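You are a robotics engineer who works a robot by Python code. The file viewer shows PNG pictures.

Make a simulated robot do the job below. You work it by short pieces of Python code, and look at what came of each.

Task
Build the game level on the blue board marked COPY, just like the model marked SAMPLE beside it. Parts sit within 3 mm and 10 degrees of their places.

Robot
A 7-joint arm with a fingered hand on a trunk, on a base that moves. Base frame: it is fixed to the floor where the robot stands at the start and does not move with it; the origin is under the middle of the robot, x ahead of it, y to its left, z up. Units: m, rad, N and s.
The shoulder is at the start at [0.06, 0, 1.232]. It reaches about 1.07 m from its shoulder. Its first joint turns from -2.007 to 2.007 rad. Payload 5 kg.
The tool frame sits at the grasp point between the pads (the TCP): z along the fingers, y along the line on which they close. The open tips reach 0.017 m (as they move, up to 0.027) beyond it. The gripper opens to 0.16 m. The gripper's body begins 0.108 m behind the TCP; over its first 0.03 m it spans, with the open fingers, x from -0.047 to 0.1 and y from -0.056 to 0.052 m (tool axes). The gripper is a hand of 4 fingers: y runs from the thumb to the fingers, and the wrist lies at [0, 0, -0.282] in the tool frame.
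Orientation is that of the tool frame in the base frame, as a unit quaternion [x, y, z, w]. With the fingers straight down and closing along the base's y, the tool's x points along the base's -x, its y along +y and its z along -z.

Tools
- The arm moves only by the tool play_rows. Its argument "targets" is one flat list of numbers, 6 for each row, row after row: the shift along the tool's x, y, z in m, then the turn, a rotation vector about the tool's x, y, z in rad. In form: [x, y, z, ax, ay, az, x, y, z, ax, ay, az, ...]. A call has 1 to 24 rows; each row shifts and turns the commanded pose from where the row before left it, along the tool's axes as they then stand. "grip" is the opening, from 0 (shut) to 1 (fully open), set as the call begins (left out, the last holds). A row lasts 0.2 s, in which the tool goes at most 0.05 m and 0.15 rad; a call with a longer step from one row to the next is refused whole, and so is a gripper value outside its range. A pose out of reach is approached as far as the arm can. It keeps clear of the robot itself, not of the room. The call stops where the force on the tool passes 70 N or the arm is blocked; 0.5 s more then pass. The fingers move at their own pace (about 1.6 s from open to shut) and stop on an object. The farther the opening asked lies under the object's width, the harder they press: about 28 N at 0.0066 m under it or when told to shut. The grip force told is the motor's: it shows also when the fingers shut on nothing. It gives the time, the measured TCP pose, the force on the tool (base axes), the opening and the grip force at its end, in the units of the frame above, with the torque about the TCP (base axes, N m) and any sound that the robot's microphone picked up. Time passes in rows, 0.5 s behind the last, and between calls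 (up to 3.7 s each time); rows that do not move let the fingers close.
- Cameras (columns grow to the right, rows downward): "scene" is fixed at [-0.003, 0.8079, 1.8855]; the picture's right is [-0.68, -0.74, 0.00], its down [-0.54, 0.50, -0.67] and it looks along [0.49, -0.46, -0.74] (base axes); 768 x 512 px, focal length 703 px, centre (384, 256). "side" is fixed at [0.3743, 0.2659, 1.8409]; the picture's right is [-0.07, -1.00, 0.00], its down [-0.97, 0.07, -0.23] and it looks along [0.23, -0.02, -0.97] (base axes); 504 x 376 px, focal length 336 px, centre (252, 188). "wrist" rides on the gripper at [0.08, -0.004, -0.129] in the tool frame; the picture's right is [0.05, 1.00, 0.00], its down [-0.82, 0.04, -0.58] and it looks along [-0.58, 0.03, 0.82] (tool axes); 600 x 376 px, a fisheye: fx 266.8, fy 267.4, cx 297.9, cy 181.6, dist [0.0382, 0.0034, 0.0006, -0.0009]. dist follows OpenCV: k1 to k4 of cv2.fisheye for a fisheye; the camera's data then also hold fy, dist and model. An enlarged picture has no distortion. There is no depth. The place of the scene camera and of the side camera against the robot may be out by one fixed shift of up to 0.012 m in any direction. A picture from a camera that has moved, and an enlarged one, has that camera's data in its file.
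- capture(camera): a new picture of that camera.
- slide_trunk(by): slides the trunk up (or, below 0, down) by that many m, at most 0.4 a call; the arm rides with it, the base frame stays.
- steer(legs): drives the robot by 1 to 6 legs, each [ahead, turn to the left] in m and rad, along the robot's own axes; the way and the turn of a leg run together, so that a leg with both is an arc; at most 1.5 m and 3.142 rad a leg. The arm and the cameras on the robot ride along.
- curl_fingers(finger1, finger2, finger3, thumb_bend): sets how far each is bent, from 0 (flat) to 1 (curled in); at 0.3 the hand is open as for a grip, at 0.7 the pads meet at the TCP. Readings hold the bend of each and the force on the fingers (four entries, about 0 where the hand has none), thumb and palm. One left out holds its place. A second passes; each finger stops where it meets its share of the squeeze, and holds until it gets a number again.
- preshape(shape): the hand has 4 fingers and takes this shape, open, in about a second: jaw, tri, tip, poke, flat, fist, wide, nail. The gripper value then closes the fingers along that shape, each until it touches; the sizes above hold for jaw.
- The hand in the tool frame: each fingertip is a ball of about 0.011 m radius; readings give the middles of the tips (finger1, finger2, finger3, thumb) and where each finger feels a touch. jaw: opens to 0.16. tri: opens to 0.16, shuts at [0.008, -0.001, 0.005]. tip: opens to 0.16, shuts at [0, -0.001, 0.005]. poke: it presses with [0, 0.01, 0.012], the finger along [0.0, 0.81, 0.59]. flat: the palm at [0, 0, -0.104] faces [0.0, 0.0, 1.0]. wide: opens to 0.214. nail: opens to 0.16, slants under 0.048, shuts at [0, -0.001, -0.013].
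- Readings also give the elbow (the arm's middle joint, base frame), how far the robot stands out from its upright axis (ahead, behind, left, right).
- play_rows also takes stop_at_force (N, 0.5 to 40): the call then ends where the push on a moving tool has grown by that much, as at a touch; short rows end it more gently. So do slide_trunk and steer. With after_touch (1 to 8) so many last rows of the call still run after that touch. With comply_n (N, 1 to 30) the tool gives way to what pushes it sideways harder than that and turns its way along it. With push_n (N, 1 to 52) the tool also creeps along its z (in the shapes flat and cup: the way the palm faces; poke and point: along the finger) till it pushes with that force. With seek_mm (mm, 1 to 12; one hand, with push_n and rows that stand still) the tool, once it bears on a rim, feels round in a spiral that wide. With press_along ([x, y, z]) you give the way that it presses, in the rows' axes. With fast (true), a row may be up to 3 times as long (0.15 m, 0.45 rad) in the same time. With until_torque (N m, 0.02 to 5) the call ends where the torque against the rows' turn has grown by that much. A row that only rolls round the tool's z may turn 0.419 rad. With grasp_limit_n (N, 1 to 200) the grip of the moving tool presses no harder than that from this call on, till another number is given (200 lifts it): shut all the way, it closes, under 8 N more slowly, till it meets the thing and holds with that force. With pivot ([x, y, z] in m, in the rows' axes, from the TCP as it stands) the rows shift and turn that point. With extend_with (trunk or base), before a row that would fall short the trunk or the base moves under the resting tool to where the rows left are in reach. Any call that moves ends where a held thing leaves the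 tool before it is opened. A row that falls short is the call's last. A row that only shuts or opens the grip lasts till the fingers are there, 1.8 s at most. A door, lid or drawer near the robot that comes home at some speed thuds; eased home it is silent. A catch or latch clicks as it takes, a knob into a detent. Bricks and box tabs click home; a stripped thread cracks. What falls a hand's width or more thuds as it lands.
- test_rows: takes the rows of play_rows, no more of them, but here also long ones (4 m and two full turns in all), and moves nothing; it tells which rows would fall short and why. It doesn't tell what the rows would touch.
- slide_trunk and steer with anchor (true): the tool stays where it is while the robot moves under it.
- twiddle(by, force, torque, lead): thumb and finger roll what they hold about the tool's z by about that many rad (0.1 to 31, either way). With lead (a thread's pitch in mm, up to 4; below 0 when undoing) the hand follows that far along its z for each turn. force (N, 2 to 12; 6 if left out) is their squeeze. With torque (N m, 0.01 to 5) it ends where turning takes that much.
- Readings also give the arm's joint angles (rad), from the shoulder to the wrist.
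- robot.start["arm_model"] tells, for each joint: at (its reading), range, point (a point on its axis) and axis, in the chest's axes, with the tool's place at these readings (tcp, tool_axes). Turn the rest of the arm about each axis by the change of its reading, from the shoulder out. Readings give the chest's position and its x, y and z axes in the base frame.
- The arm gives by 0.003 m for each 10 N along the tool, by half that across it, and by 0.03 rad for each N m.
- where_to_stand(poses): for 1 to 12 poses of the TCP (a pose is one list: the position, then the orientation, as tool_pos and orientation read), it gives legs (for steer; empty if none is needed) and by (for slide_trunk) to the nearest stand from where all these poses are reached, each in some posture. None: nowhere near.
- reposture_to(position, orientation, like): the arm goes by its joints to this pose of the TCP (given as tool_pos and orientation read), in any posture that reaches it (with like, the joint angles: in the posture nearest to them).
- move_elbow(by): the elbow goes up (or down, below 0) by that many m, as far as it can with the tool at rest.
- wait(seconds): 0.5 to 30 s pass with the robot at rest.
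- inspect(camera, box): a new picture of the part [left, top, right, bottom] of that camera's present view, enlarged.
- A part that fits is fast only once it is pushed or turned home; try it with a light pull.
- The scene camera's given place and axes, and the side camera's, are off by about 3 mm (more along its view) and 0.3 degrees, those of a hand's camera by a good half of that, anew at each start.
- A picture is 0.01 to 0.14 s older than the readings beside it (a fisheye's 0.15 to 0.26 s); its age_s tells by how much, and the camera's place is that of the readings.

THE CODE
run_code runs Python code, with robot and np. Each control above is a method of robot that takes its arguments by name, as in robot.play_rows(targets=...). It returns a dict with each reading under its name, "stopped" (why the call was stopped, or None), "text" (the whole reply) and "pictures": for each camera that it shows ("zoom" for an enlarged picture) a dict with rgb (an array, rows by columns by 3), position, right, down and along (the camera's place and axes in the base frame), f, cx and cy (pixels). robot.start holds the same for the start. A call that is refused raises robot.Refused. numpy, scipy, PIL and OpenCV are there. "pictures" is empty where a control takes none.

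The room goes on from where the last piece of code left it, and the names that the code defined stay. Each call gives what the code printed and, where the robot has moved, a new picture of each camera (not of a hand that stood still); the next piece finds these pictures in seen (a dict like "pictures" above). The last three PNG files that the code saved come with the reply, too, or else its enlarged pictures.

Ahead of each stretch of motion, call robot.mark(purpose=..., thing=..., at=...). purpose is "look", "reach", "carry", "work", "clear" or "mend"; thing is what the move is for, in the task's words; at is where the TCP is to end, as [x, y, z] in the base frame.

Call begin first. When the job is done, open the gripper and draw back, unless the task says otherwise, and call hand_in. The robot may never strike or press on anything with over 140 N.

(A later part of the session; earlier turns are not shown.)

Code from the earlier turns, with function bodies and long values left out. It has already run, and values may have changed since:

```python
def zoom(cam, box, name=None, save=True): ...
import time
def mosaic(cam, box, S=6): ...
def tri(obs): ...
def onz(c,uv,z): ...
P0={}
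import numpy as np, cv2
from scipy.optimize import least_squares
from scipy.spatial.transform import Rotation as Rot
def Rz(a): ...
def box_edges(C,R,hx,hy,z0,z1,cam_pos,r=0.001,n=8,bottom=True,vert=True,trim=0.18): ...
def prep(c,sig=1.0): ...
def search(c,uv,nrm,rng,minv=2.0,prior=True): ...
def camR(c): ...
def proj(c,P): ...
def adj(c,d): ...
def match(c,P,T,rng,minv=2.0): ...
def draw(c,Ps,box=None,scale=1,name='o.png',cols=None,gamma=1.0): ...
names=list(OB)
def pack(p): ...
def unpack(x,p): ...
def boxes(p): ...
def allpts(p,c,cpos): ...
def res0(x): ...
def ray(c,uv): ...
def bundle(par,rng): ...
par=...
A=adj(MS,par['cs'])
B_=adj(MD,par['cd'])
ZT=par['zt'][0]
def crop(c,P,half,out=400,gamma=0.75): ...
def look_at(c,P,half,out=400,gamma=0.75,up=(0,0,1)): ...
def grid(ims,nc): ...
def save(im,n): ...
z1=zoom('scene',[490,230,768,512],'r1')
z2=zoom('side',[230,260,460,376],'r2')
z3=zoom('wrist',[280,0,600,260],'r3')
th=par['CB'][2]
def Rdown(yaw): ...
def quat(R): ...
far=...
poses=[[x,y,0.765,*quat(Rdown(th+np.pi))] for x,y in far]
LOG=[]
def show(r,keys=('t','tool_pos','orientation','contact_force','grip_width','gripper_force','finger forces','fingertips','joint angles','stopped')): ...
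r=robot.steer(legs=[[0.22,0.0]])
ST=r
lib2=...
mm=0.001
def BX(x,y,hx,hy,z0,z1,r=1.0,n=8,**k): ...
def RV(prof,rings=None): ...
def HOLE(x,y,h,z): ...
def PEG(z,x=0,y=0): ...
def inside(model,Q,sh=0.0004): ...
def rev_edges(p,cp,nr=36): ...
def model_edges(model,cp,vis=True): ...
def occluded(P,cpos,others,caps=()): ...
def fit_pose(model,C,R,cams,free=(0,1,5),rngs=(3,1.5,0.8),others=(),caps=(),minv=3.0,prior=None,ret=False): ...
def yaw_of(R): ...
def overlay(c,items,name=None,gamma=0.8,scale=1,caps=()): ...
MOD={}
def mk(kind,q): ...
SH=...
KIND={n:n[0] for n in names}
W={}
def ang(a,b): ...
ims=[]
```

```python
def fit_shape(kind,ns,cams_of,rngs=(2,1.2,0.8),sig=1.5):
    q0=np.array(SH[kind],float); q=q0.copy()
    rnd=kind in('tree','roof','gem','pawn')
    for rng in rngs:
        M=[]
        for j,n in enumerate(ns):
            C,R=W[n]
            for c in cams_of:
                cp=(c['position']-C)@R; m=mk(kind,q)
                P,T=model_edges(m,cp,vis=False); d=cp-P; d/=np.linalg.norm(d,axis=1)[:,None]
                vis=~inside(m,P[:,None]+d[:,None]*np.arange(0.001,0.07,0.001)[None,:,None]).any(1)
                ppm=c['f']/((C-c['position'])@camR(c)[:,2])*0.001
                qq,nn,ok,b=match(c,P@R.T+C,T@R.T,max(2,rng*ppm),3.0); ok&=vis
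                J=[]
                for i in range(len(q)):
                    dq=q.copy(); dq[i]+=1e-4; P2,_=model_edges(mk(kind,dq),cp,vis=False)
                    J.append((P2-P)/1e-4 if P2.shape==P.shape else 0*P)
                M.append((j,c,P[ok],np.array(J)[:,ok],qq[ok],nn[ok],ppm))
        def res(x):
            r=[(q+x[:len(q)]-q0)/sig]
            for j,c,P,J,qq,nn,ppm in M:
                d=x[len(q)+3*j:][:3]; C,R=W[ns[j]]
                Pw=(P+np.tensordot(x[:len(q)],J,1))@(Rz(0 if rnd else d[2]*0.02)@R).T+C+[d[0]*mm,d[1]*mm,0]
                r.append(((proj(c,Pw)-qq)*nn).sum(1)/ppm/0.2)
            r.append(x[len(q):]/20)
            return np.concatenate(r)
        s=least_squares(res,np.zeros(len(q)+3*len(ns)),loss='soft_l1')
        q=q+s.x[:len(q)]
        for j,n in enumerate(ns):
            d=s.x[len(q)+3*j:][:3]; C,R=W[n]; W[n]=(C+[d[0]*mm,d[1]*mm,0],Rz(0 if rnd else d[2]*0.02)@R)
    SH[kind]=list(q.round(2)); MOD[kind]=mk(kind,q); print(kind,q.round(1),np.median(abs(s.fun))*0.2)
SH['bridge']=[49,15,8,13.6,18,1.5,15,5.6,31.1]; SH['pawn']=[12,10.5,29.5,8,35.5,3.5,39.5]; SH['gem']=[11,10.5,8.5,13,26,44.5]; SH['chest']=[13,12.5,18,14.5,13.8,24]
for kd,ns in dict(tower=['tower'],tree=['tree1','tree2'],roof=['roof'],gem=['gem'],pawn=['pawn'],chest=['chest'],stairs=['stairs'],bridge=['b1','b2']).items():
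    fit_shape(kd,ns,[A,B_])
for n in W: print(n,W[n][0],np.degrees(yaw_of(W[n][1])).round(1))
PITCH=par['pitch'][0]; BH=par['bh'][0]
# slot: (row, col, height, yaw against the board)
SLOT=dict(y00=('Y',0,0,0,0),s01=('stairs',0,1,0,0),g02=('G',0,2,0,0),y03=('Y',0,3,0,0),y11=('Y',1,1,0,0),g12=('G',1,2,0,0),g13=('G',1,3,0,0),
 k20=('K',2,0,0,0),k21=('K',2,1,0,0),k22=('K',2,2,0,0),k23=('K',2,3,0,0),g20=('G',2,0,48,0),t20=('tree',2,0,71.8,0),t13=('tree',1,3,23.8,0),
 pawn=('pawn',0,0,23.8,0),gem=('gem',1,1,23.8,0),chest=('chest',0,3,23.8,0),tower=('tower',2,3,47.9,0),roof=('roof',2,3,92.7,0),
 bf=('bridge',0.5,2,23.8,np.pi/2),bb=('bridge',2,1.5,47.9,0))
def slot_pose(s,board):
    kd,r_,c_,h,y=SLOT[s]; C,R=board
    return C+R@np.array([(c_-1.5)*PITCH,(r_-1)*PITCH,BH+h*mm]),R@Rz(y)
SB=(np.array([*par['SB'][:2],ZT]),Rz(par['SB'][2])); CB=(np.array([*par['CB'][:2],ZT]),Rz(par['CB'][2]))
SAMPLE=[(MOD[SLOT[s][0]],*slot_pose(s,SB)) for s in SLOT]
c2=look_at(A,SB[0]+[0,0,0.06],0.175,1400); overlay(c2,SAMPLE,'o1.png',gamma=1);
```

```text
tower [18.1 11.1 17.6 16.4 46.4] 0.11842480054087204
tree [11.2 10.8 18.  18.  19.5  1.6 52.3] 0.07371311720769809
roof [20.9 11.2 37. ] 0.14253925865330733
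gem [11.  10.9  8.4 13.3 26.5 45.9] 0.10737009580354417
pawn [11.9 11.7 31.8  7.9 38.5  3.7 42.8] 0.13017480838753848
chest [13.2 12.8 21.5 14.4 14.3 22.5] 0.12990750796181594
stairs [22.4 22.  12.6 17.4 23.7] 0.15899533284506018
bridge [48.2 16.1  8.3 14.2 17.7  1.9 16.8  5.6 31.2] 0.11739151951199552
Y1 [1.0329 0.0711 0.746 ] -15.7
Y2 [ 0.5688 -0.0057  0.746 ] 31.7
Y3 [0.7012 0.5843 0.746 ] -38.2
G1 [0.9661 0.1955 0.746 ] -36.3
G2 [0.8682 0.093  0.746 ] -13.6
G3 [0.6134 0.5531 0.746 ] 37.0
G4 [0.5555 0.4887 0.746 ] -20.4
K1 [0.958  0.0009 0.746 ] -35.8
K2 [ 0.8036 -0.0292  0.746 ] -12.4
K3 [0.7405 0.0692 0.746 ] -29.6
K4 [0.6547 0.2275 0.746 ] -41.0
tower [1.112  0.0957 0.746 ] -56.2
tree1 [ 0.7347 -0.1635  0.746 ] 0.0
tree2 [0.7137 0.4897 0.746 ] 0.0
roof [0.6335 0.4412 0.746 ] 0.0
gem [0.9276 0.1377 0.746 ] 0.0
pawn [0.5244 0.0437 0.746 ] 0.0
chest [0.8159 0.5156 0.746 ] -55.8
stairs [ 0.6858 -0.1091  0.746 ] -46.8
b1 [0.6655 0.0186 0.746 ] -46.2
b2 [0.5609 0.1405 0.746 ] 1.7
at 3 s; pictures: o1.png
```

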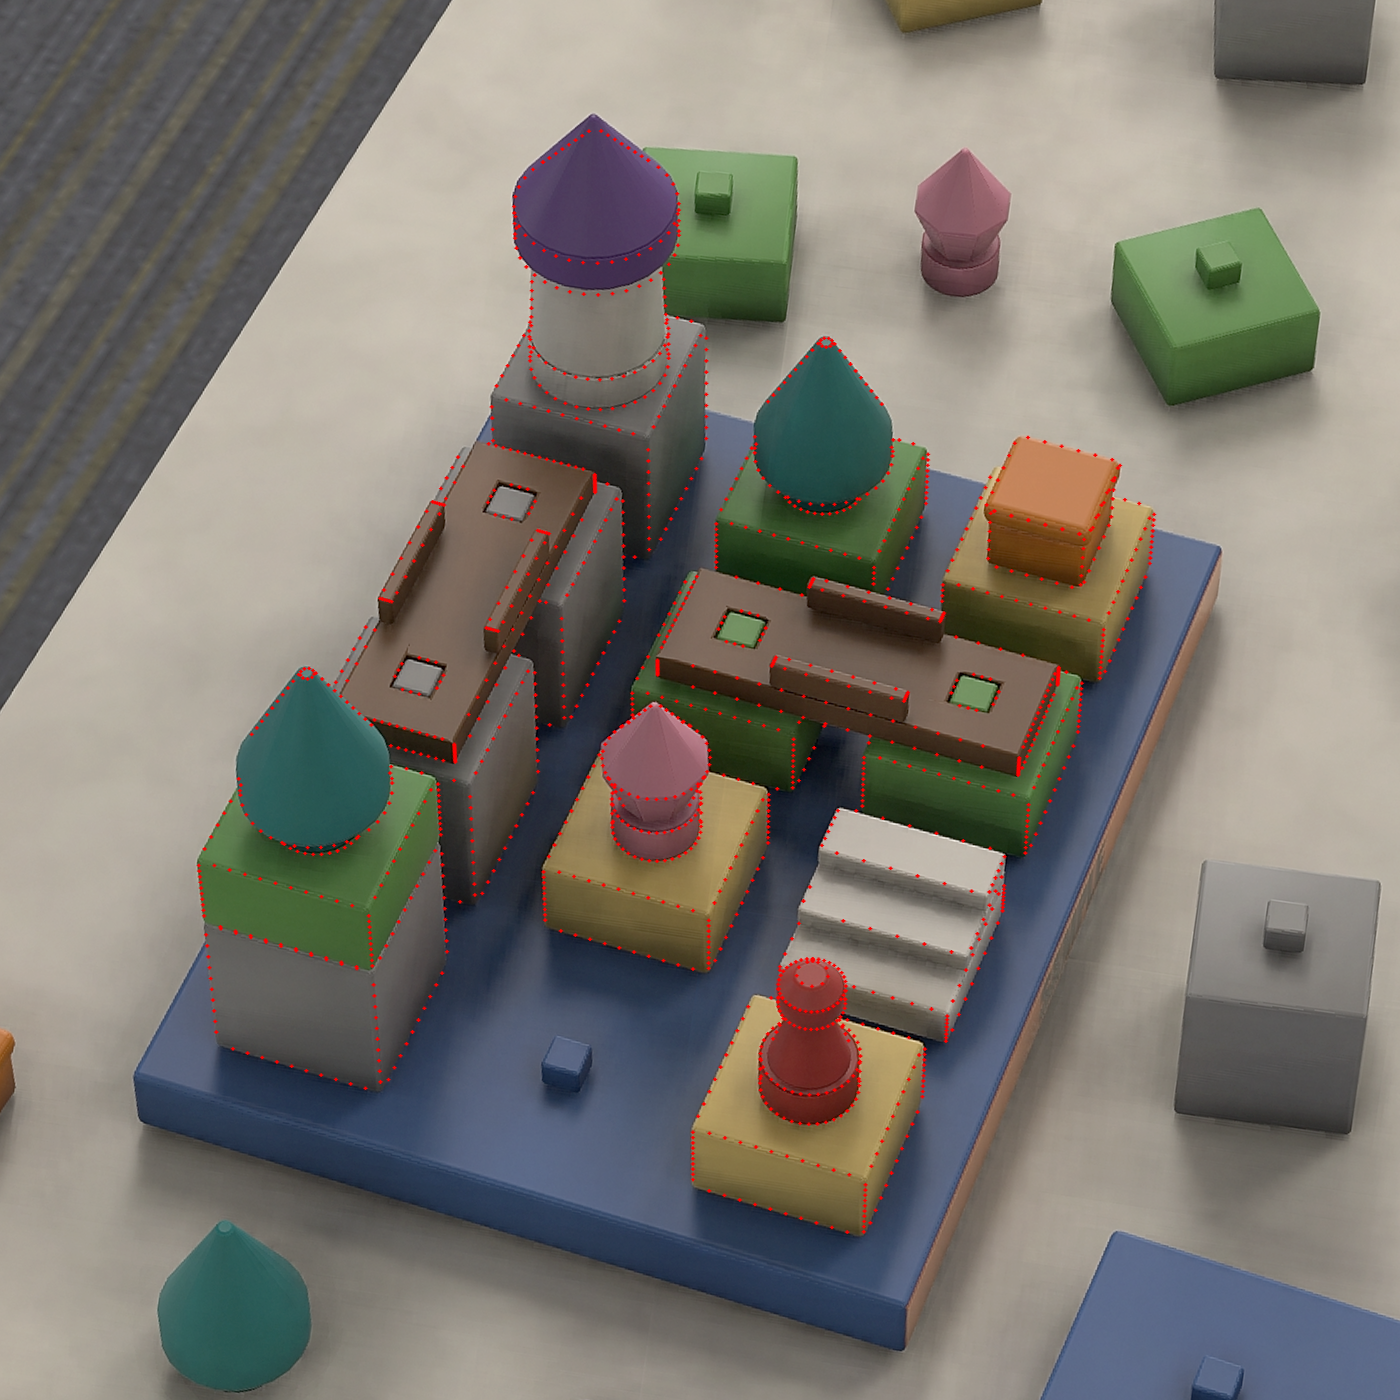

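```python
SLOT['roof']=('roof',2,3,47.9+46.2,0)
def Tof(r): return np.array(r['tool_pos'],float),Rot.from_quat(r['orientation']).as_matrix()
WB=robot.start['pictures']['wrist']
def fish(c,P):
    q=(np.atleast_2d(P)-c['position'])@camR(c); rr=np.hypot(q[:,0],q[:,1]); t=np.arctan2(rr,q[:,2]); d=WB['dist']
    td=t*(1+d[0]*t**2+d[1]*t**4+d[2]*t**6+d[3]*t**8)
    return np.c_[q[:,0]/rr*td*WB['f']+WB['cx'],q[:,1]/rr*td*WB['fy']+WB['cy']]
def wzoom(P,half,wc=None,minpx=50):
    wc=wc or robot.capture(camera='wrist')['pictures']['wrist']
    u=fish(wc,P)[0]; d=np.linalg.norm(P-wc['position']); h=max(minpx,half/d*267)
    box=[max(0,u[0]-h),max(0,u[1]-h),min(600,u[0]+h),min(376,u[1]+h)]
    if box[2]-box[0]<20 or box[3]-box[1]<20: return None
    return zoom('wrist',box)
wc=robot.capture(camera='wrist')['pictures']['wrist']
p,R=Tof(ST); print((wc['position']-p)@R, (R.T@camR(wc)).T)
VIEWS=[]
ims=[]
for n in ['Y2','stairs','b2']:
    z=wzoom(W[n][0]+[0,0,0.012],0.05,wc,35); print({a:b for a,b in z.items() if a!='rgb'})
    VIEWS.append((n,z,Tof(ST)))
    ims.append(overlay(z,[(MOD[KIND[m]],*W[m]) for m in ['Y2','stairs','b2','pawn','tree1','b1','K4']]))
save(grid(ims,3),'o1.png')
```

```text
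[ 0.0807 -0.0029 -0.1289] [[ 0.0518  0.9987  0.0018]
 [-0.816   0.0434 -0.5765]
 [-0.5758  0.0284  0.8171]]
{'position': array([ 0.5245, -0.3425,  1.062 ]), 'right': array([-0.0518,  0.9987, -0.0018]), 'down': array([0.816 , 0.0434, 0.5765]), 'along': array([ 0.5757,  0.0284, -0.8171]), 'f': 858.6, 'cx': -769.5, 'cy': 715.9, 'age_s': 0.188}
{'position': array([ 0.5245, -0.3425,  1.062 ]), 'right': array([-0.0518,  0.9987, -0.0018]), 'down': array([0.816 , 0.0434, 0.5765]), 'along': array([ 0.5757,  0.0284, -0.8171]), 'f': 1602.8, 'cx': -760.8, 'cy': 469.8, 'age_s': 0.188}
{'position': array([ 0.5245, -0.3425,  1.062 ]), 'right': array([-0.0518,  0.9987, -0.0018]), 'down': array([0.816 , 0.0434, 0.5765]), 'along': array([ 0.5757,  0.0284, -0.8171]), 'f': 309.1, 'cx': -63.0, 'cy': 662.6, 'age_s': 0.188}
at 3 s; pictures: o1.png
```

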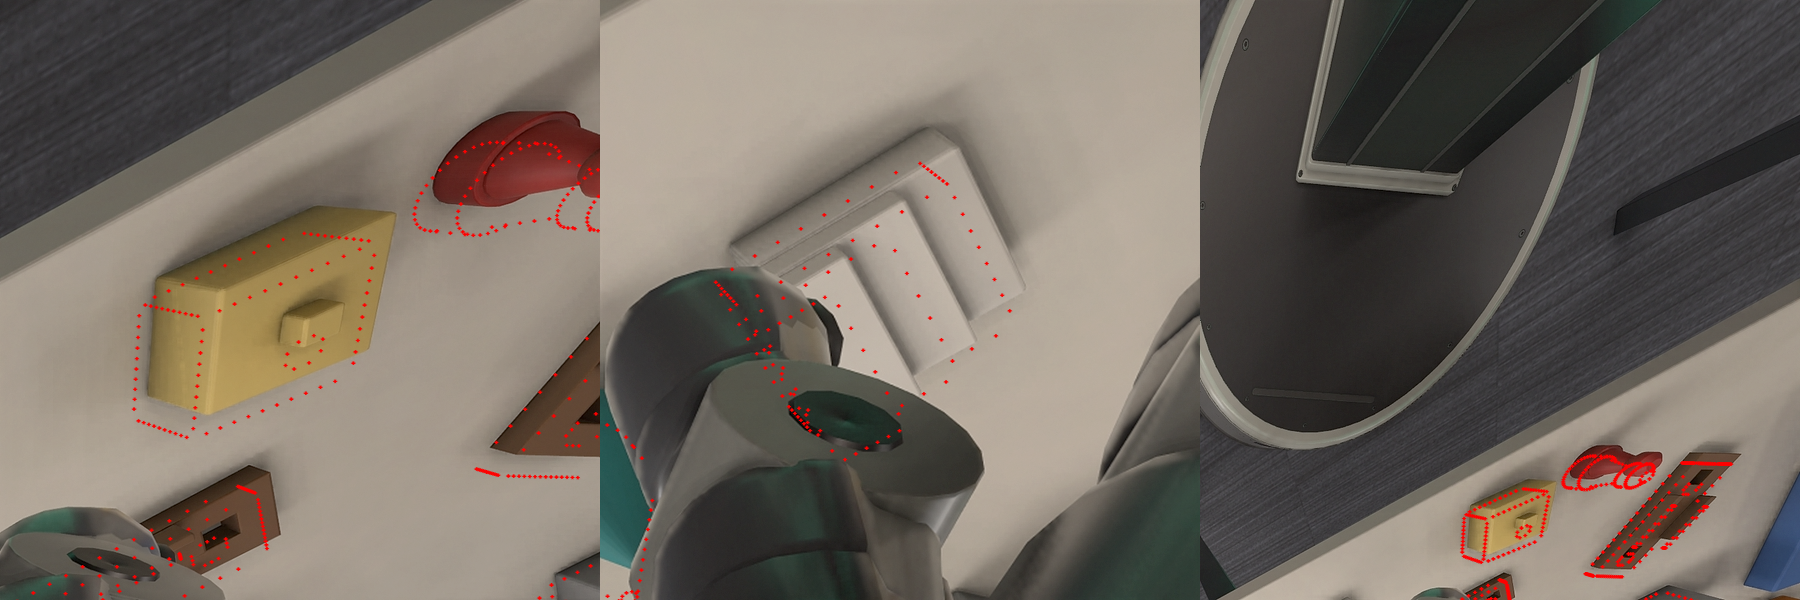

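```python
def unfish(uv):
    x=(uv[0]-WB['cx'])/WB['f']; y=(uv[1]-WB['cy'])/WB['fy']; td=np.hypot(x,y); t=td; d=WB['dist']
    for i in range(10): t=td/(1+d[0]*t**2+d[1]*t**4+d[2]*t**6+d[3]*t**8)
    return np.array([x/td*np.sin(t),y/td*np.sin(t),np.cos(t)])
p0,R0=Tof(robot.start); CAMP=(WB['position']-p0)@R0; CAMR=R0.T@camR(WB); print(CAMP,CAMR.T)
def wpt(uv,x):
    d=CAMR@unfish(uv); return CAMP+d*(x-CAMP[0])/d[0]
print('thumb dip',wpt((141,156),0.011),'pip',wpt((134,198),0.012))
print('f2 dip',wpt((450,174),0.011),'pip',wpt((448,214),0.012))
print('f1 dip',wpt((515,142),0.041),'pip',wpt((516,172),0.042))
# shift from Y2 and the stairs
for n,z,_ in VIEWS[:2]:
    best=None
    for dx in (-0.009,-0.006):
        for dy in (0.003,0.006):
            C,R,info=fit_pose(MOD[KIND[n]],W[n][0]+[dx,dy,0],W[n][1],[z],free=(0,1),rngs=(3,1.5,0.8),minv=1.5)
            if best is None or info['inl']>best[1]['inl']: best=(C-W[n][0],info)
    print(n,best, z['position']-W[n][0])
z=zoom('scene',[520,40,648,170])
z=zoom('side',[405,120,504,195])
```

```text
[ 0.0803 -0.0035 -0.1292] [[ 0.0512  0.9987 -0.0015]
 [-0.8161  0.041  -0.5765]
 [-0.5757  0.0307  0.8171]]
thumb dip [ 0.011  -0.0872 -0.0124] pip [ 0.012  -0.0709 -0.0496]
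f2 dip [ 0.011   0.0849 -0.0175] pip [ 0.012   0.0654 -0.052 ]
f1 dip [ 0.041   0.1074 -0.0314] pip [ 0.042   0.0793 -0.063 ]
Y2 (array([-0.0078, -0.0003,  0.    ]), {'n': [86], 'med': 0.124, 'inl': 76}) [-0.0443 -0.3368  0.316 ]
stairs (array([-0.0097,  0.0006,  0.    ]), {'n': [81], 'med': 0.192, 'inl': 46}) [-0.1613 -0.2334  0.316 ]
at 3 s; pictures: 060_zoom.png, 061_zoom.png
```

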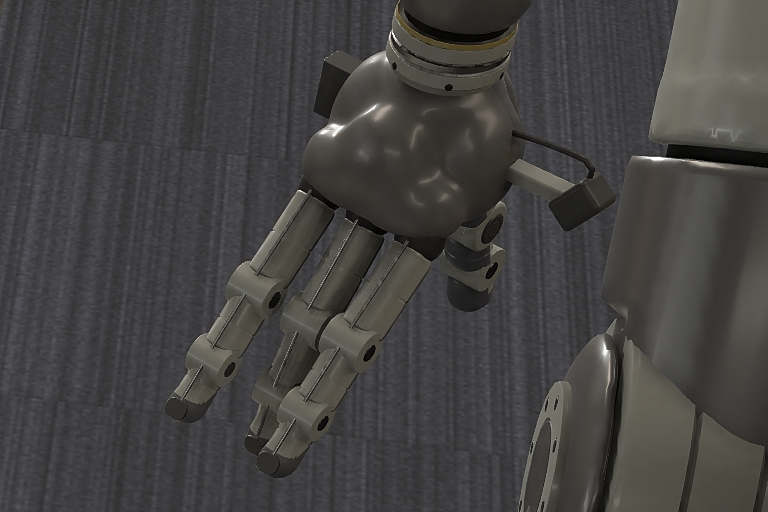

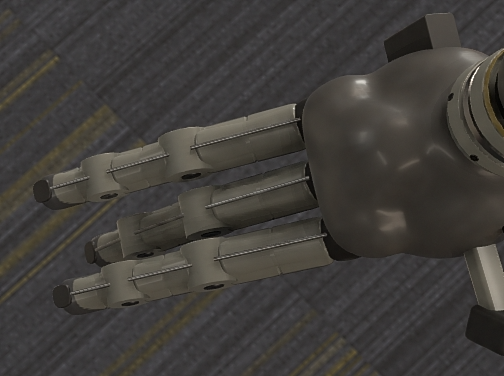

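```python
lib3 = r'''
def sdf(model,Q):
    d=np.full(len(Q),1.0)
    for p in model:
        if p['t']=='b':
            q=np.abs(Q-p['c']-[0,0,(p['z0']+p['z1'])/2])-[p['hx'],p['hy'],(p['z1']-p['z0'])/2]
            d=np.minimum(d,np.linalg.norm(np.maximum(q,0),axis=1)+np.minimum(q.max(1),0))
        elif p['t']=='r':
            pr=np.vstack([[0,0],p['p'],[0,p['p'][-1,1]]]); x=np.c_[np.hypot(Q[:,0],Q[:,1]),Q[:,2]]
            a=pr[:-1]; e=pr[1:]-a; t=np.clip(((x[:,None]-a)*e).sum(2)/np.maximum((e*e).sum(1),1e-12),0,1)
            dd=np.linalg.norm(x[:,None]-a-t[...,None]*e,axis=2).min(1)
            d=np.minimum(d,np.where(inside([p],Q,0),-dd,dd))
    return d
def seg(a,b,r0,r1,n):
    t=np.linspace(0,1,n)[:,None]; return np.c_[np.array(a)*(1-t)+np.array(b)*t, r0*(1-t)+r1*t]
def tipz(w): return np.interp(w,TZW,TZZ)
def hand_spheres(w):
    y=w/2+0.011; z=tipz(w); S=[]
    for s in(1,-1):
        tip=(0,s*y,z); dip=(0,s*(y+0.003),z-0.025); pip=(0,s*(0.5*y+0.028),z-0.062); b=(0,s*0.035,-0.11)
        S+=[seg(tip,dip,0.011,0.0125,4),seg(dip,pip,0.0125,0.015,5),seg(pip,b,0.015,0.015,5)]
    npinch=sum(len(s) for s in S)
    for x in(0.03,-0.03): S.append(seg((x,0.125,-0.015),(x,0.035,-0.11),0.012,0.016,12))
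    S.append(np.array([[x,y_,z_,0.032] for x in(-0.02,0.02) for y_ in(-0.026,0,0.026) for z_ in(-0.135,-0.17)]))
    S.append(np.array([[0.088,-0.004,-0.135,0.026],[0.06,-0.004,-0.145,0.02],[-0.058,0,-0.135,0.028],[0,0,-0.22,0.05],[0,0,-0.28,0.06]]))
    return np.vstack(S),npinch
def part_spheres(kind):
    if kind in('Y','G','stairs','K'):
        return np.array([[x,y,z,0.008] for x in(-.015,0,.015) for y in(-.015,0,.015) for z in(0.008,0.018)])
    if kind=='bridge': return np.array([[x,y,0.008,0.008] for x in np.linspace(-.041,.041,7) for y in(-.009,.009)])
    r=dict(tower=.018,tree=.018,roof=.021,gem=.013,pawn=.012,chest=.018)[kind]-0.007
    return np.array([[r*np.cos(a),r*np.sin(a),z,0.008] for a in np.arange(8)*np.pi/4 for z in(0.008,0.018)])
def clearance(Sw,world):
    best=(1.0,None,None)
    for n,(model,C,R) in world.items():
        if n not in('table','trunk','CB','SB') and np.min(np.linalg.norm(Sw[:,:3]-C,axis=1))>0.15: continue
        d=sdf(model,(Sw[:,:3]-C)@R)-Sw[:,3]; i=np.argmin(d)
        if d[i]<best[0]: best=(d[i],n,i)
    return best
def tf(S,p,R): return np.c_[S[:,:3]@R.T+p,S[:,3]]
def Ry(a):
    c,s=np.cos(a),np.sin(a); return np.array([[c,0,s],[0,1,0],[-s,0,c]])
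def wrap(a): return (a+np.pi)%(2*np.pi)-np.pi
'''
open('lib3.py','w').write(lib3); exec(lib3)
TZW=[0,0.04,0.08,0.16]; TZZ=[0.005,0.012,0.015,0.006]
SHIFT=np.array([-0.008,0.0,0.0])
BOARD=[BX(0,0,129.9,100.2,0,BH*1000,1.0,24,vert=False)]+[PEG(BH*1000,(i-1.5)*PITCH*1000,(j-1)*PITCH*1000) for i in range(4) for j in range(3)]
def world0():
    w={n:(MOD[KIND[n]],W[n][0]+SHIFT,W[n][1]) for n in W}
    for s in SLOT:
        C,R=slot_pose(s,SB); w['S_'+s]=(MOD[SLOT[s][0]],C+SHIFT,R)
    w['CB']=(BOARD,CB[0]+SHIFT,CB[1]); w['SB']=(BOARD[:1],SB[0]+SHIFT,SB[1])
    w['trunk']=([BX(0,0,175,150,900,1090)],np.array([0.217,0,0]),np.eye(3))
    return w
SHO=np.array([0.2765,-0.001,1.232])
# pinch: width, height of the ball centres over the part's base, spare opening
GR=dict(Y=(0.044,0.015),G=(0.044,0.015),K=(0.044,0.039),stairs=(0.044,0.0125),bridge=(0.032,0.0125),tower=(0.034,0.032),tree=(0.036,0.0155),roof=(0.042,0.0115),gem=(0.021,0.016),pawn=(0.014,0.028),chest=(0.027,0.0135),peg=(0.0096,0.0355))
ORDER=[('Y2','y03'),('stairs','s01'),('G4','g02'),('Y3','y00'),('G2','g13'),('Y1','y11'),('G3','g12'),('K4','k21'),('K3','k22'),('K2','k23'),('K1','k20'),('G1','g20'),
 ('b2','bb'),('b1','bf'),('tree1','t13'),('gem','gem'),('chest','chest'),('pawn','pawn'),('tree2','t20'),('tower','tower'),('roof','roof')]
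def tool_for(C,yaw,tilt,g):
    R=Rdown(yaw)@Ry(tilt); w,h=g
    return C+[0,0,h]-R[:,2]*tipz(w),R
def azim(p,R):
    wr=p-R[:,2]*0.282-SHO; return np.arctan2(wr[1],wr[0]),np.linalg.norm(wr)
def options(n,s,w):
    kd=KIND[n]; g=GR['peg' if s=='g12' else kd]; _,C,R=w[n]; y0=yaw_of(R); Cs,Rs=slot_pose(s,w['CB'][1:]); ys=yaw_of(Rs)
    wo={a:b for a,b in w.items() if a!=n}
    rnd=kd in('tree','roof','pawn')
    rel={'stairs':[90,270],'bridge':[90,270],'tower':range(0,360,15),'gem':range(0,360,45)}.get(kd,range(0,360,15) if rnd else range(0,360,90))
    sym={'stairs':[0],'bridge':[0,180],'gem':range(0,360,45)}.get(kd,range(0,360,15) if rnd else range(0,360,90))
    out=[]; cache={}
    for a in rel:
        yg=y0+np.radians(a); ok=False
        for t in (0,4,-4,8,-8,12,-12,16,-16,20,-20):
            p,Rt=tool_for(C,yg,np.radians(t),g); az,d=azim(p,Rt)
            if d<0.768: ok=True;break
        if not ok: continue
        yg=az+wrap(yg-az)
        if abs(yg-az)>np.radians(155): continue
        c1=min((clearance(tf(hand_spheres(o)[0],p,Rt),wo) for o in (g[0]+0.014,)),key=lambda x:x[0])
        if c1[0]<0.004: continue
        for b in sym:
            key=(round((a+b)%360),t)
            if key not in cache:
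                yp=ys+np.radians(a+b); p2,R2=tool_for(Cs,yp,np.radians(t),g); az2,d2=azim(p2,R2); yp=az2+wrap(yp-az2)
                S,npin=hand_spheres(g[0]+0.010); S=tf(S,p2,R2); S[[0,npin//2],2]+=0.0; 
                wo2=dict(wo)
                c2=clearance(S[[i for i in range(len(S)) if i not in(0,npin//2)]],wo2)
                S0=S[[0,npin//2]].copy(); S0[:,2]+=0.004; c3=clearance(S0,wo2)
                cache[key]=(yp,az2,min(c2,c3,key=lambda x:x[0]))
            yp,az2,c2=cache[key]
            if abs(yp-az2)>np.radians(155) or c2[0]<0.003: continue
            out.append(dict(yg=yg,yp=yp,tilt=t,c1=c1,c2=c2,qg=yg-az,qp=yp-az2))
    return out
def plan_all(order,w,y_start):
    w=dict(w); opts=[]
    for n,s in order:
        o=options(n,s,w); opts.append(o)
        if not o: print('no option',n,s)
        del w[n]; w[s+'_']=(MOD[KIND[n]],*slot_pose(s,w['CB'][1:]))
    prev=[(0,y_start,[])]
    for o in opts:
        cur=[]
        for x in o:
            own=abs(x['yp']-x['yg'])+abs(x['tilt'])*0.03+max(0,0.015-x['c1'][0])*80+max(0,0.012-x['c2'][0])*80+max(0,abs(x['qg'])-2.3)+max(0,abs(x['qp'])-2.3)
            b=min(prev,key=lambda t:t[0]+abs(t[1]-x['yg'])); cur.append((b[0]+abs(b[1]-x['yg'])+own,x['yp'],b[2]+[x]))
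        prev=cur or prev
    best=min(prev,key=lambda t:t[0])
    for (n,s),x,o in zip(order,best[2],opts): print(n,s,len(o),'yg %.0f yp %.0f tilt %d'%(np.degrees(x['yg']),np.degrees(x['yp']),x['tilt']),'c1 %.0f %s'%(x['c1'][0]*1000,x['c1'][1]),'c2 %.0f %s'%(x['c2'][0]*1000,x['c2'][1]),'q %.0f %.0f'%(np.degrees(x['qg']),np.degrees(x['qp'])))
    print(best[0]); return best[2]
t0=time.time(); PLAN=plan_all(ORDER,world0(),np.pi/2); print(time.time()-t0)
```

```text
no option K2 k23
Y2 y03 12 yg 32 yp -54 tilt 0 c1 17 b1 c2 7 CB q 33 -106
stairs s01 1 yg -137 yp 216 tilt 0 c1 50 b1 c2 5 CB q -122 144
G4 g02 6 yg 160 yp 36 tilt 0 c1 15 CB c2 7 CB q 99 -27
Y3 y00 6 yg 52 yp 36 tilt 0 c1 20 G3 c2 7 CB q -3 -43
G2 g13 2 yg -14 yp -54 tilt 0 c1 5 K1 c2 7 CB q -23 -103
Y1 y11 4 yg -16 yp -54 tilt 4 c1 18 tower c2 6 y03_ q -20 -122
G3 g12 9 yg -53 yp -54 tilt 0 c1 5 tree2 c2 13 g13_ q -112 -113
K4 k21 12 yg -41 yp -54 tilt 0 c1 14 S_chest c2 29 CB q -73 -117
K3 k22 3 yg -30 yp 36 tilt 0 c1 7 K2 c2 8 g12_ q -38 -20
K2 k23 0 yg 54 yp 36 tilt 0 c1 34 tower c2 29 CB q 54 -33
K1 k20 8 yg -36 yp -54 tilt 0 c1 22 SB c2 7 k21_ q -52 -123
G1 g20 4 yg -88 yp 36 tilt 0 c1 5 pawn c2 9 k21_ q -115 -23
b2 bb 1 yg 44 yp -54 tilt 0 c1 45 SB c2 8 s01_ q 41 -115
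b1 bf 4 yg -60 yp -54 tilt 0 c1 260 trunk c2 5 bf_ q -40 -103
tree1 t13 189 yg -45 yp -54 tilt 0 c1 50 tower c2 7 k23_ q -57 -121
gem gem 20 yg -56 yp -54 tilt 0 c1 7 SB c2 6 y03_ q -100 -106
chest chest 6 yg -45 yp -39 tilt 0 c1 55 trunk c2 17 y00_ q -56 -118
pawn pawn 315 yg 30 yp 36 tilt 0 c1 12 S_t20 c2 11 g20_ q -19 -33
tree2 t20 273 yg 79 yp 81 tilt -20 c1 151 SB c2 24 k23_ q 70 21
tower tower 28 yg 75 yp 81 tilt 0 c1 28 SB c2 14 tower_ q 23 34
39.00843705979432
2.448223114013672
at 3 s; pictures: none, as the robot has not moved
```

```python
w=world0()
for a in range(0,360,90):
    _,C,R=w['K2']; p,Rt=tool_for(C,yaw_of(R)+np.radians(a),0,GR['K'])
    print(a,clearance(tf(hand_spheres(0.058)[0],p,Rt),{k_:v for k_,v in w.items() if k_ not in('K2','K3','G2')}),azim(p,Rt))
for n in ['Y1','Y2','Y3','G1','G2','G3','G4','K1','K2','K3','K4']:
    _,C,R=w[n]; o=[]
    for a in range(0,360,90):
        yg=wrap(yaw_of(R)+np.radians(a)); p,Rt=tool_for(C,yg,0,GR[KIND[n]]); c=clearance(tf(hand_spheres(0.058)[0],p,Rt),{k_:v for k_,v in w.items() if k_!=n})
        o.append('%4.0f(q%4.0f):%3.0f %-8s'%(np.degrees(yg),np.degrees(wrap(yg-azim(p,Rt)[0])),c[0]*1000,c[1]))
    print(n,*o)
```

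```text
0 (np.float64(0.012041898988933587), 'K1', np.int64(28)) (np.float64(-0.05419410409075418), np.float64(0.5417872123189578))
90 (np.float64(0.05629009013405323), 'SB', np.int64(28)) (np.float64(-0.05419410409075418), np.float64(0.5417872123189578))
180 (np.float64(0.037869121400093256), 'b1', np.int64(40)) (np.float64(-0.05419410409075418), np.float64(0.5417872123189578))
270 (np.float64(0.013244923833238612), 'tree1', np.int64(40)) (np.float64(-0.05419410409075418), np.float64(0.5417872123189578))
Y1  -16(q -21): 15 tower      74(q  69): 26 K1        164(q 159): -8 gem      -106(q-111): -2 K1      
Y2   32(q  33): 17 b1        122(q 123):  5 pawn     -148(q-147): 21 b1        -58(q -57):  5 pawn    
Y3  -38(q -93):  8 chest      52(q  -3): 20 G3        142(q  87): 43 tree2    -128(q 177): 13 G4      
G1  -36(q -52):  8 Y1         54(q  38):  3 gem       144(q 128):-23 S_k23    -126(q-142):  3 gem     
G2  -14(q -23):  5 K1         76(q  67): -5 S_g13     166(q 157):-14 K3       -104(q-113):-18 K2      
G3   37(q -22): 10 Y3        127(q  68): 46 G4       -143(q 158): 12 G4        -53(q-112): -3 tree2   
G4  -20(q -81): 13 tree2      70(q   9): 12 G3        160(q  99): 15 CB       -110(q-171):  1 CB      
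K1  -36(q -36): 50 G2         54(q  54): 25 Y1        144(q 144): 23 G2       -126(q-126): 25 Y1      
K2  -12(q  -9): 12 K1         78(q  81): 23 G2        168(q 171): 33 K3       -102(q -99): 13 tree1   
K3  -30(q -38):  7 K2         60(q  52): -7 S_chest   150(q 142): 33 K4       -120(q-128): 31 b1      
K4  -41(q -73): 14 S_chest    49(q  17):  9 S_y00     139(q 107): 30 CB       -131(q-163): 13 SB
at 3 s; pictures: none, as the robot has not moved
```

```python
ORDER=[('Y2','y03'),('K2','k23'),('stairs','s01'),('G4','g02'),('Y3','y00'),('Y1','y11'),('G1','g13'),('G3','g12'),('K1','k22'),('K3','k21'),('K4','k20'),('G2','g20'),
 ('b2','bb'),('b1','bf'),('gem','gem'),('tree1','t13'),('chest','chest'),('pawn','pawn'),('tree2','t20'),('tower','tower'),('roof','roof')]
PLAN=plan_all(ORDER,world0(),np.pi/2)
```

```text
Y2 y03 12 yg 32 yp 36 tilt 0 c1 17 b1 c2 7 CB q 33 -16
K2 k23 6 yg 78 yp 126 tilt 0 c1 23 G2 c2 29 CB q 81 79
stairs s01 2 yg 43 yp 36 tilt 0 c1 30 K3 c2 5 CB q 58 -36
G4 g02 3 yg 160 yp 216 tilt 0 c1 15 CB c2 7 CB q 99 153
Y3 y00 6 yg 52 yp 36 tilt 0 c1 20 G3 c2 7 CB q -3 -43
Y1 y11 2 yg 74 yp 126 tilt -4 c1 24 K1 c2 7 CB q 68 58
G1 g13 2 yg -36 yp -54 tilt 0 c1 22 SB c2 7 CB q -52 -103
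G3 g12 9 yg 37 yp 36 tilt 0 c1 76 roof c2 13 g02_ q -22 -23
K1 k22 4 yg 54 yp 36 tilt 0 c1 34 tower c2 8 g12_ q 54 -20
K3 k21 6 yg -30 yp 36 tilt 0 c1 44 G2 c2 8 y11_ q -38 -27
K4 k20 4 yg 49 yp 36 tilt 0 c1 9 S_y00 c2 29 CB q 17 -33
G2 g20 8 yg -14 yp -54 tilt 0 c1 33 gem c2 7 k21_ q -23 -123
b2 bb 1 yg -88 yp 36 tilt 0 c1 5 pawn c2 9 k22_ q -115 -23
b1 bf 4 yg 44 yp -54 tilt 0 c1 45 SB c2 8 s01_ q 41 -115
gem gem 20 yg -45 yp -54 tilt 0 c1 50 tower c2 7 k23_ q -57 -121
tree1 t13 189 yg -60 yp -54 tilt 0 c1 260 trunk c2 5 bf_ q -40 -103
chest chest 6 yg -56 yp -54 tilt 0 c1 7 SB c2 6 y03_ q -100 -106
pawn pawn 315 yg -45 yp -39 tilt 0 c1 55 trunk c2 17 y00_ q -56 -118
tree2 t20 273 yg 30 yp 36 tilt 0 c1 12 S_t20 c2 11 g20_ q -19 -33
tower tower 28 yg 79 yp 81 tilt -20 c1 151 SB c2 24 k23_ q 70 21
roof roof 189 yg 75 yp 81 tilt 0 c1 28 SB c2 14 tower_ q 23 34
38.39996064485705
at 3 s; pictures: none, as the robot has not moved
```

```python
lib4 = r'''
def sstep(t): t=np.clip(t,0,1); return t*t*(3-2*t)
def yt_of(R):
    "yaw of the tool's y axis and the rest rotation"
    y=np.arctan2(R[1,1],R[0,1]); return y,Rot.from_matrix(Rdown(y).T@R).as_rotvec()
def make_path(p0,R0,p1,R1,up0,up1,h0,h1,N=160):
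    y0,e0=yt_of(R0); y1,e1=yt_of(R1)
    a0=azim(p0,R0)[0]; a1=azim(p1,R1)[0]; y0=a0+wrap(y0-a0); y1=a1+wrap(y1-a1)
    Z=np.array([0,0,1.]); a=p0+Z*up0; d=p1+Z*up1; b=a+Z*h0; c=d+Z*h1
    out=[]
    for t in np.linspace(0,1,12,endpoint=False):
        if up0>0: out.append((p0+Z*up0*t,R0))
    for t in np.linspace(0,1,N):
        p=a*(1-t)**3+3*b*t*(1-t)**2+3*c*t*t*(1-t)+d*t**3; s=sstep(t)
        out.append((p,Rdown(y0+(y1-y0)*s)@Rot.from_rotvec(e0+(e1-e0)*s).as_matrix()))
    for t in np.linspace(0,1,13)[1:]:
        if up1>0: out.append((d-Z*up1*t,R1))
    return out
def path_clear(path,S,world,step=4):
    cs=[clearance(tf(S,p,R),world) for p,R in path[::step]+[path[-1]]]
    return cs
def plan_path(p0,R0,p1,R1,S,world,up0=0.0,up1=0.0,margin=0.022):
    best=None
    c0=clearance(tf(S,p0,R0),world)[0]; c1=clearance(tf(S,p1,R1),world)[0]
    hs=[0.0,0.02,0.04,0.07,0.10,0.14,0.19]
    cand=sorted([(h0,h1) for h0 in hs for h1 in hs if (h0>0 or up0==0) and h1>0],key=lambda h:h[0]**2+h[1]**2)
    for h0,h1 in cand:
        path=make_path(p0,R0,p1,R1,up0,up1,h0,h1); pp=path[::4]; worst=1
        for p,R in pp:
            a=np.linalg.norm((p-p0)[:2])+0.1*np.linalg.norm(R-R0); b=np.linalg.norm((p-p1)[:2])+0.1*np.linalg.norm(R-R1)
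            need=min(margin,max(c0,0)-0.002+a*0.8 if a>0.0005 else -1,max(c1,0)-0.002+b*0.8 if b>0.0005 else -1)
            worst=min(worst,clearance(tf(S,p,R),world)[0]-need)
            if worst<0 and best is not None and worst<best[0]: break
        if best is None or worst>best[0]: best=(worst,path,h0,h1)
        if worst>=0: break
    if best[0]<0: print('PATH: margin short by',best[0])
    return best[1],best
def timeit(path,v=0.046,wv=0.135,acc=0.016,v0=0.0,v1=0.0):
    P=np.array([p for p,R in path]); Q=Rot.from_matrix(np.array([R for p,R in path]))
    dp=np.linalg.norm(np.diff(P,axis=0),axis=1); da=(Q[:-1].inv()*Q[1:]).magnitude()
    ds=np.maximum(np.maximum(dp,da*v/wv),1e-7); s=np.r_[0,np.cumsum(ds)]; L=s[-1]
    vv=np.minimum(v,np.minimum(np.sqrt(v0**2+2*acc*s),np.sqrt(v1**2+2*acc*(L-s))))
    t=np.r_[0,np.cumsum(ds/np.maximum((vv[1:]+vv[:-1])/2,1e-6))]; n=max(1,int(np.ceil(t[-1])))
    ti=np.linspace(0,t[-1],n+1)[1:]
    from scipy.spatial.transform import Slerp
    Qi=Slerp(t,Q)(np.clip(ti,0,t[-1])).as_matrix()
    return [(np.array([np.interp(x,t,P[:,k]) for k in range(3)]),R) for x,R in zip(ti,Qi)]
def to_rows(p,R,poses):
    rows=[]
    for p2,R2 in poses:
        rows.append(np.r_[R.T@(p2-p),Rot.from_matrix(R.T@R2).as_rotvec()]); p,R=p2,R2
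    return rows
def line(p0,R0,p1,R1,N=30):
    e=Rot.from_matrix(R0.T@R1).as_rotvec()
    return [(p0+(p1-p0)*t,R0@Rot.from_rotvec(e*t).as_matrix()) for t in np.linspace(0,1,N)]
def flat(rows): return [float(x) for r in rows for x in r]
def play(poses,test=True,**kw):
    "play world poses from the commanded pose"
    global CMD,ST
    rows=to_rows(*CMD,poses)
    if test and len(rows)<=24:
        t=robot.test_rows(targets=flat(rows))['text']
        if 'short' in t and 'no row' not in t.lower() and 'none' not in t.lower(): print('TEST:',t)
    for i in range(0,len(rows),24):
        r=robot.play_rows(targets=flat(rows[i:i+24]),**kw); ST=r; LOG.append({a:b for a,b in r.items() if a!='pictures'})
        if r['stopped']:
            print('STOPPED',r['stopped']); CMD=Tof(r); return r
    CMD=poses[-1]
    return r
def perr(r=None):
    p,R=Tof(r or ST); return 'err mm %s mrad %s'%(((p-CMD[0])*1000).round(1),(Rot.from_matrix(R@CMD[1].T).as_rotvec()*1000).round(1))
'''
open('lib4.py','w').write(lib4); exec(lib4)
WORLD=world0()
CMD=(np.array(ST['tool_pos']),Rdown(np.pi/2+0.000))
n='Y2'; x=PLAN[0]
pg,Rg=tool_for(WORLD[n][1],x['yg'],0,GR['Y'])
path,b=plan_path(*CMD,pg+[0,0,0.06],Rg,hand_spheres(0.1)[0],WORLD); poses=timeit(path); print(b[0],b[2:],len(poses))
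print(robot.test_rows(targets=flat(to_rows(*CMD,poses)))['text'])
```

```text
0.02988173865535646 (0.0, 0.02) 11
every row is in reach
fingertips at the last pose, as now bent (base frame): [[0.653, 0.087, 0.848], [0.639, 0.043, 0.826], [0.684, 0.036, 0.848], [0.483, -0.053, 0.829]]
at 3 s; pictures: scene, wrist, side
```

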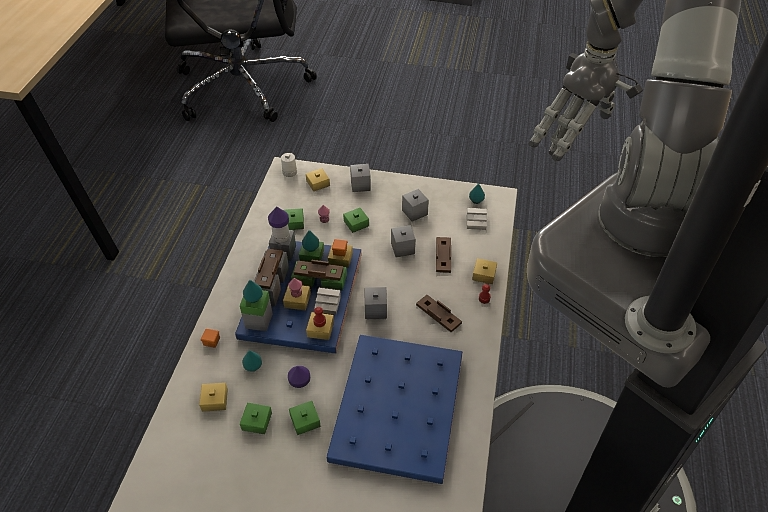

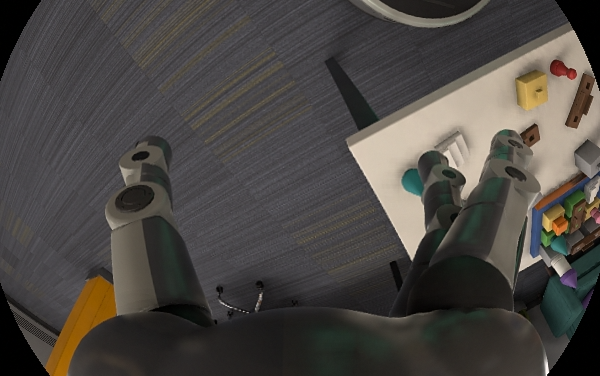

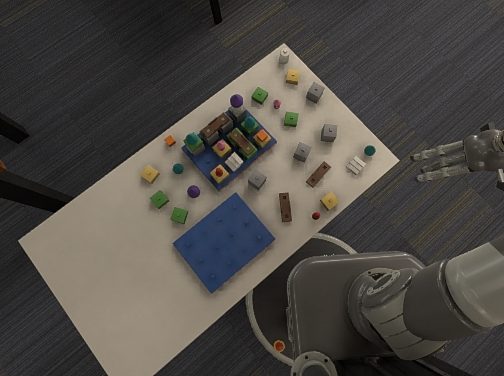

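```python
def L(v): return [round(float(a),4) for a in v]
robot.mark(purpose='reach',thing='yellow block',at=L(pg))
r=play(poses,test=False,grip=0.062/0.16); print(r['text']); print(CMD[0],perr())
wc=robot.capture(camera='wrist')['pictures']['wrist']
p,R=Tof(r); print((wc['position']-p)@R, (R.T@camR(wc)).T)
print((wc['position']-CMD[0])@CMD[1], (CMD[1].T@camR(wc)).T)
```

```text
t: 5.3
tool_pos: [0.562, -0.005, 0.8333]
orientation: [0.486, 0.874, -0.003, 0.001]
contact_force: [-0.3, 0.0, -0.2]
wrist_torque: [0.01, 0.0, -0.01]
grip_width: 0.0605
gripper_force: 0.1
shape: tip
bend: [0.05, 0.55, 0.05, 0.55]
finger forces: [0.0, 0.0, 0.2, 0.0, 0.0, 0.1]
fingertips: [[0.0299, 0.1197, -0.01], [-0.0002, 0.0403, 0.006], [-0.0305, 0.1199, -0.0093], [0.0006, -0.0427, 0.0046]]
joint angles: [0.037, 0.672, 0.026, 2.538, 0.33, -0.08, -0.86]
elbow: [0.548, -0.007, 1.5106]
joints allow a turn about the tool's z of: [4.887, -4.887]
trunk travel left (down, up): [-0.841, 0.149]
robot x, y, heading: [0.2168, 0.0005, 0.001]
stands out: [0.48, 0.302, 0.345, 0.345]
chest position: [0.2171, 0.0001, 1.2326]
chest axes: [[1.0, 0.0, 0.0], [0.0, 1.0, 0.0002], [0.0, -0.0002, 1.0]]
[ 0.5608 -0.0057  0.8333] err mm [ 1.2  0.7 -0. ] mrad [-6.2  1.2  1.8]
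[ 0.0808 -0.0045 -0.1291] [[ 0.0504  0.9987 -0.0005]
 [-0.8168  0.0409 -0.5755]
 [-0.5747  0.0294  0.8178]]
[ 0.0814 -0.0027 -0.1287] [[ 0.0522  0.9986  0.004 ]
 [-0.814   0.0449 -0.5791]
 [-0.5785  0.027   0.8153]]
at 5 s; pictures: scene, wrist, side
```

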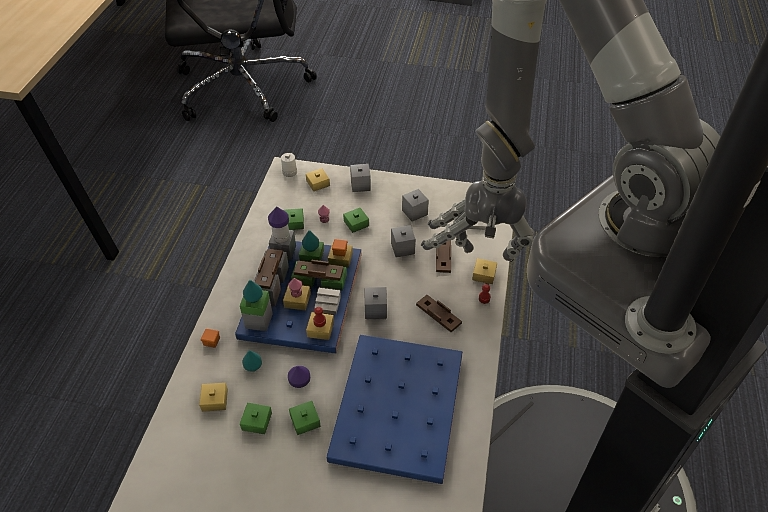

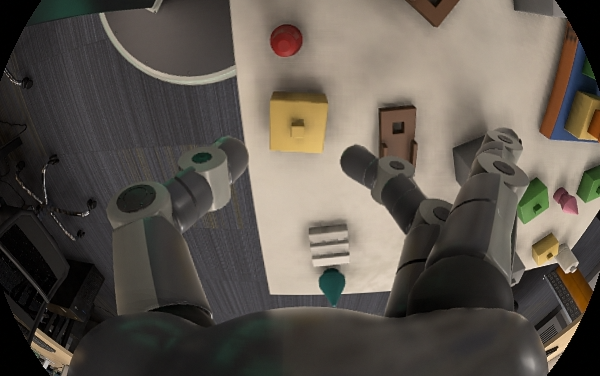

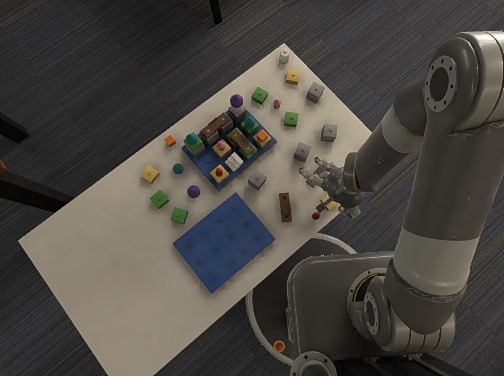

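```python
print('thumb dip',wpt((201,158),0.011),'pip',wpt((135,198),0.012))
print('f2 dip',wpt((396,166),0.011),'pip',wpt((439,211),0.012))
print('f1 dip',wpt((506,138),0.041),'pip',wpt((508,167),0.042))
z=zoom('wrist',[170,70,430,230]); 
z=zoom('scene',[410,160,545,275]); 
```

```text
thumb dip [ 0.011  -0.0503 -0.0131] pip [ 0.012  -0.0704 -0.0495]
f2 dip [ 0.011   0.0528 -0.0127] pip [ 0.012   0.0616 -0.05  ]
f1 dip [ 0.041   0.1035 -0.028 ] pip [ 0.042   0.0774 -0.0598]
at 5 s; pictures: 067_zoom.png, 068_zoom.png
```

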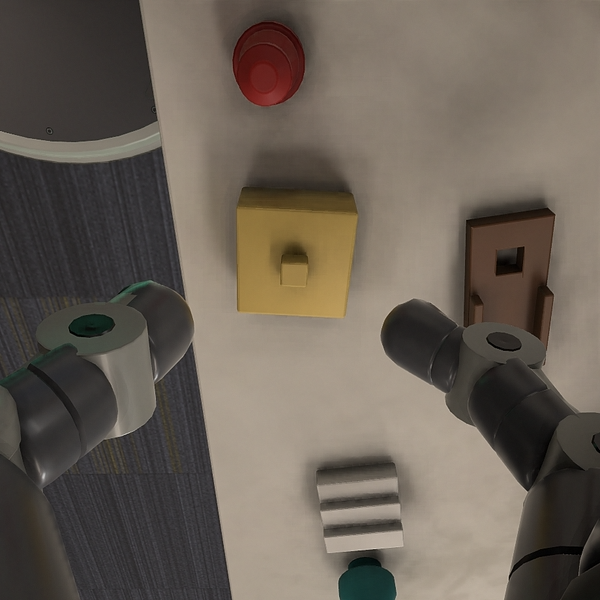

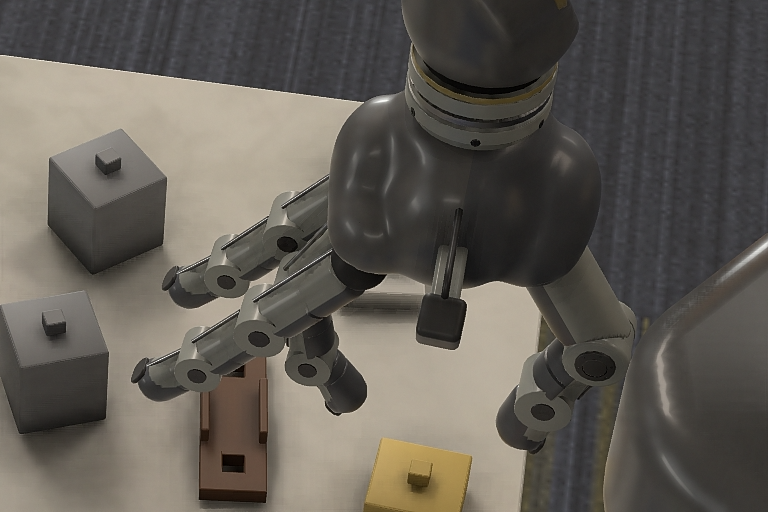

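```python
TZW=[0,0.16]; TZZ=[0.0053,0.0053]
def hand_spheres(w):
    y=w/2+0.011; S=[]
    for s,z in((1,0.006),(-1,0.0046)):
        yy=y+(0 if s>0 else 0.002)
        tip=(0,s*yy,z); dip=(0,s*(yy+(0.0135 if s>0 else 0.009)),-0.013); pip=(0,s*(0.058+0.1*y if s>0 else 0.066+0.1*y),-0.05); b=(0,s*0.037,-0.11)
        S+=[seg(tip,dip,0.011,0.013,4),seg(dip,pip,0.013,0.016,5),seg(pip,b,0.016,0.015,5)]
    npinch=sum(len(s) for s in S)
    for x in(0.03,-0.03): S.append(seg((x,0.122,-0.010),(x,0.035,-0.11),0.013,0.016,12))
    S.append(np.array([[x,y_,z_,0.032] for x in(-0.02,0.02) for y_ in(-0.026,0,0.026) for z_ in(-0.135,-0.17)]))
    S.append(np.array([[0.088,-0.004,-0.135,0.026],[0.06,-0.004,-0.145,0.02],[-0.058,0,-0.135,0.028],[0,0,-0.22,0.05],[0,0,-0.28,0.06]]))
    return np.vstack(S),npinch
def caps_of(r,wrist=True):
    S=hand_spheres(r['grip_width'])[0]; S=S[:-5] if wrist else S
    S=np.vstack([S,(S[1:52]+S[:51])/2]) if False else S
    return [(s[:3],s[3]+0.002) for s in tf(S,*Tof(r))]
def fit_cam(views,objs,d0,caps=(),rngs=(3,1.2,0.7),others=(),minv=2.0,prior=(0.01,0.02)):
    "one 6-dof correction for all views (same camera); objs: list of (model,C,R)"
    d=np.array(d0,float)
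    for rng in rngs:
        M=[]
        for c in views:
            ca=adj(c,d); prep(c); ca['_im']=c['_im']
            for o in objs:
                model,C,R=o; P,T=model_edges(model,(ca['position']-C)@R); Pw=P@R.T+C
                u=proj(ca,Pw); H,Wd=c['rgb'].shape[:2]; dep=(Pw-ca['position'])@camR(ca)[:,2]
                ok=(u[:,0]>5)&(u[:,0]<Wd-5)&(u[:,1]>5)&(u[:,1]<H-5)&(dep>0.02)
                if ok.sum()<2: continue
                Pw=Pw[ok];T=T[ok]; ok=~occluded(Pw,ca['position'],[x for x in list(objs)+list(others) if x is not o],[(a+d[:3],b) for a,b in caps]); Pw=Pw[ok];T=T[ok]
                if len(Pw)<2: continue
                ppm=c['f']/np.median((Pw-ca['position'])@camR(ca)[:,2])*0.001
                q,n,ok,b=match(ca,Pw,T@R.T,max(2.0,rng*ppm),minv)
                if ok.any(): M.append((c,Pw[ok],q[ok],n[ok],ppm))
        def res(x):
            return np.concatenate([((proj(adj(c,x),P)-q)*n).sum(1)/ppm/0.2 for c,P,q,n,ppm in M]+[(x-d0)[:3]/prior[0],(x-d0)[3:]/prior[1]])
        s=least_squares(res,d,loss='cauchy' if rng<2 else 'soft_l1',x_scale=0.001); d=s.x
    cov=np.linalg.inv(s.jac.T@s.jac)
    return d,dict(n=len(s.fun),inl=int((abs(s.fun)<1.5).sum()),med=round(float(np.median(abs(s.fun))*0.2),3),sd=(np.sqrt(np.diag(cov))*1000).round(2))
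vs=[wzoom(W[n][0]+SHIFT+[0,0,0.012],0.05,wc,40) for n in ['Y2','pawn','b1','stairs','b2']]
objs=[(MOD[KIND[n]],*W[n]) for n in ['Y2','pawn','b1','stairs','b2','tree1','K3','K4']]
d,info=fit_cam(vs,objs,np.r_[-SHIFT,0,0,0],caps_of(ST),rngs=(4,3,1.2,0.7)); print(d*1000,info)
save(grid([overlay(adj(c,d),objs) for c in vs],3),'o1.png')
```

```text
[ 5.2615  4.3345  0.2355 -6.736   1.8458  0.6626] {'n': 589, 'inl': 479, 'med': 0.112, 'sd': array([0.17, 0.12, 0.1 , 0.52, 0.84, 0.16])}
at 5 s; pictures: o1.png
```

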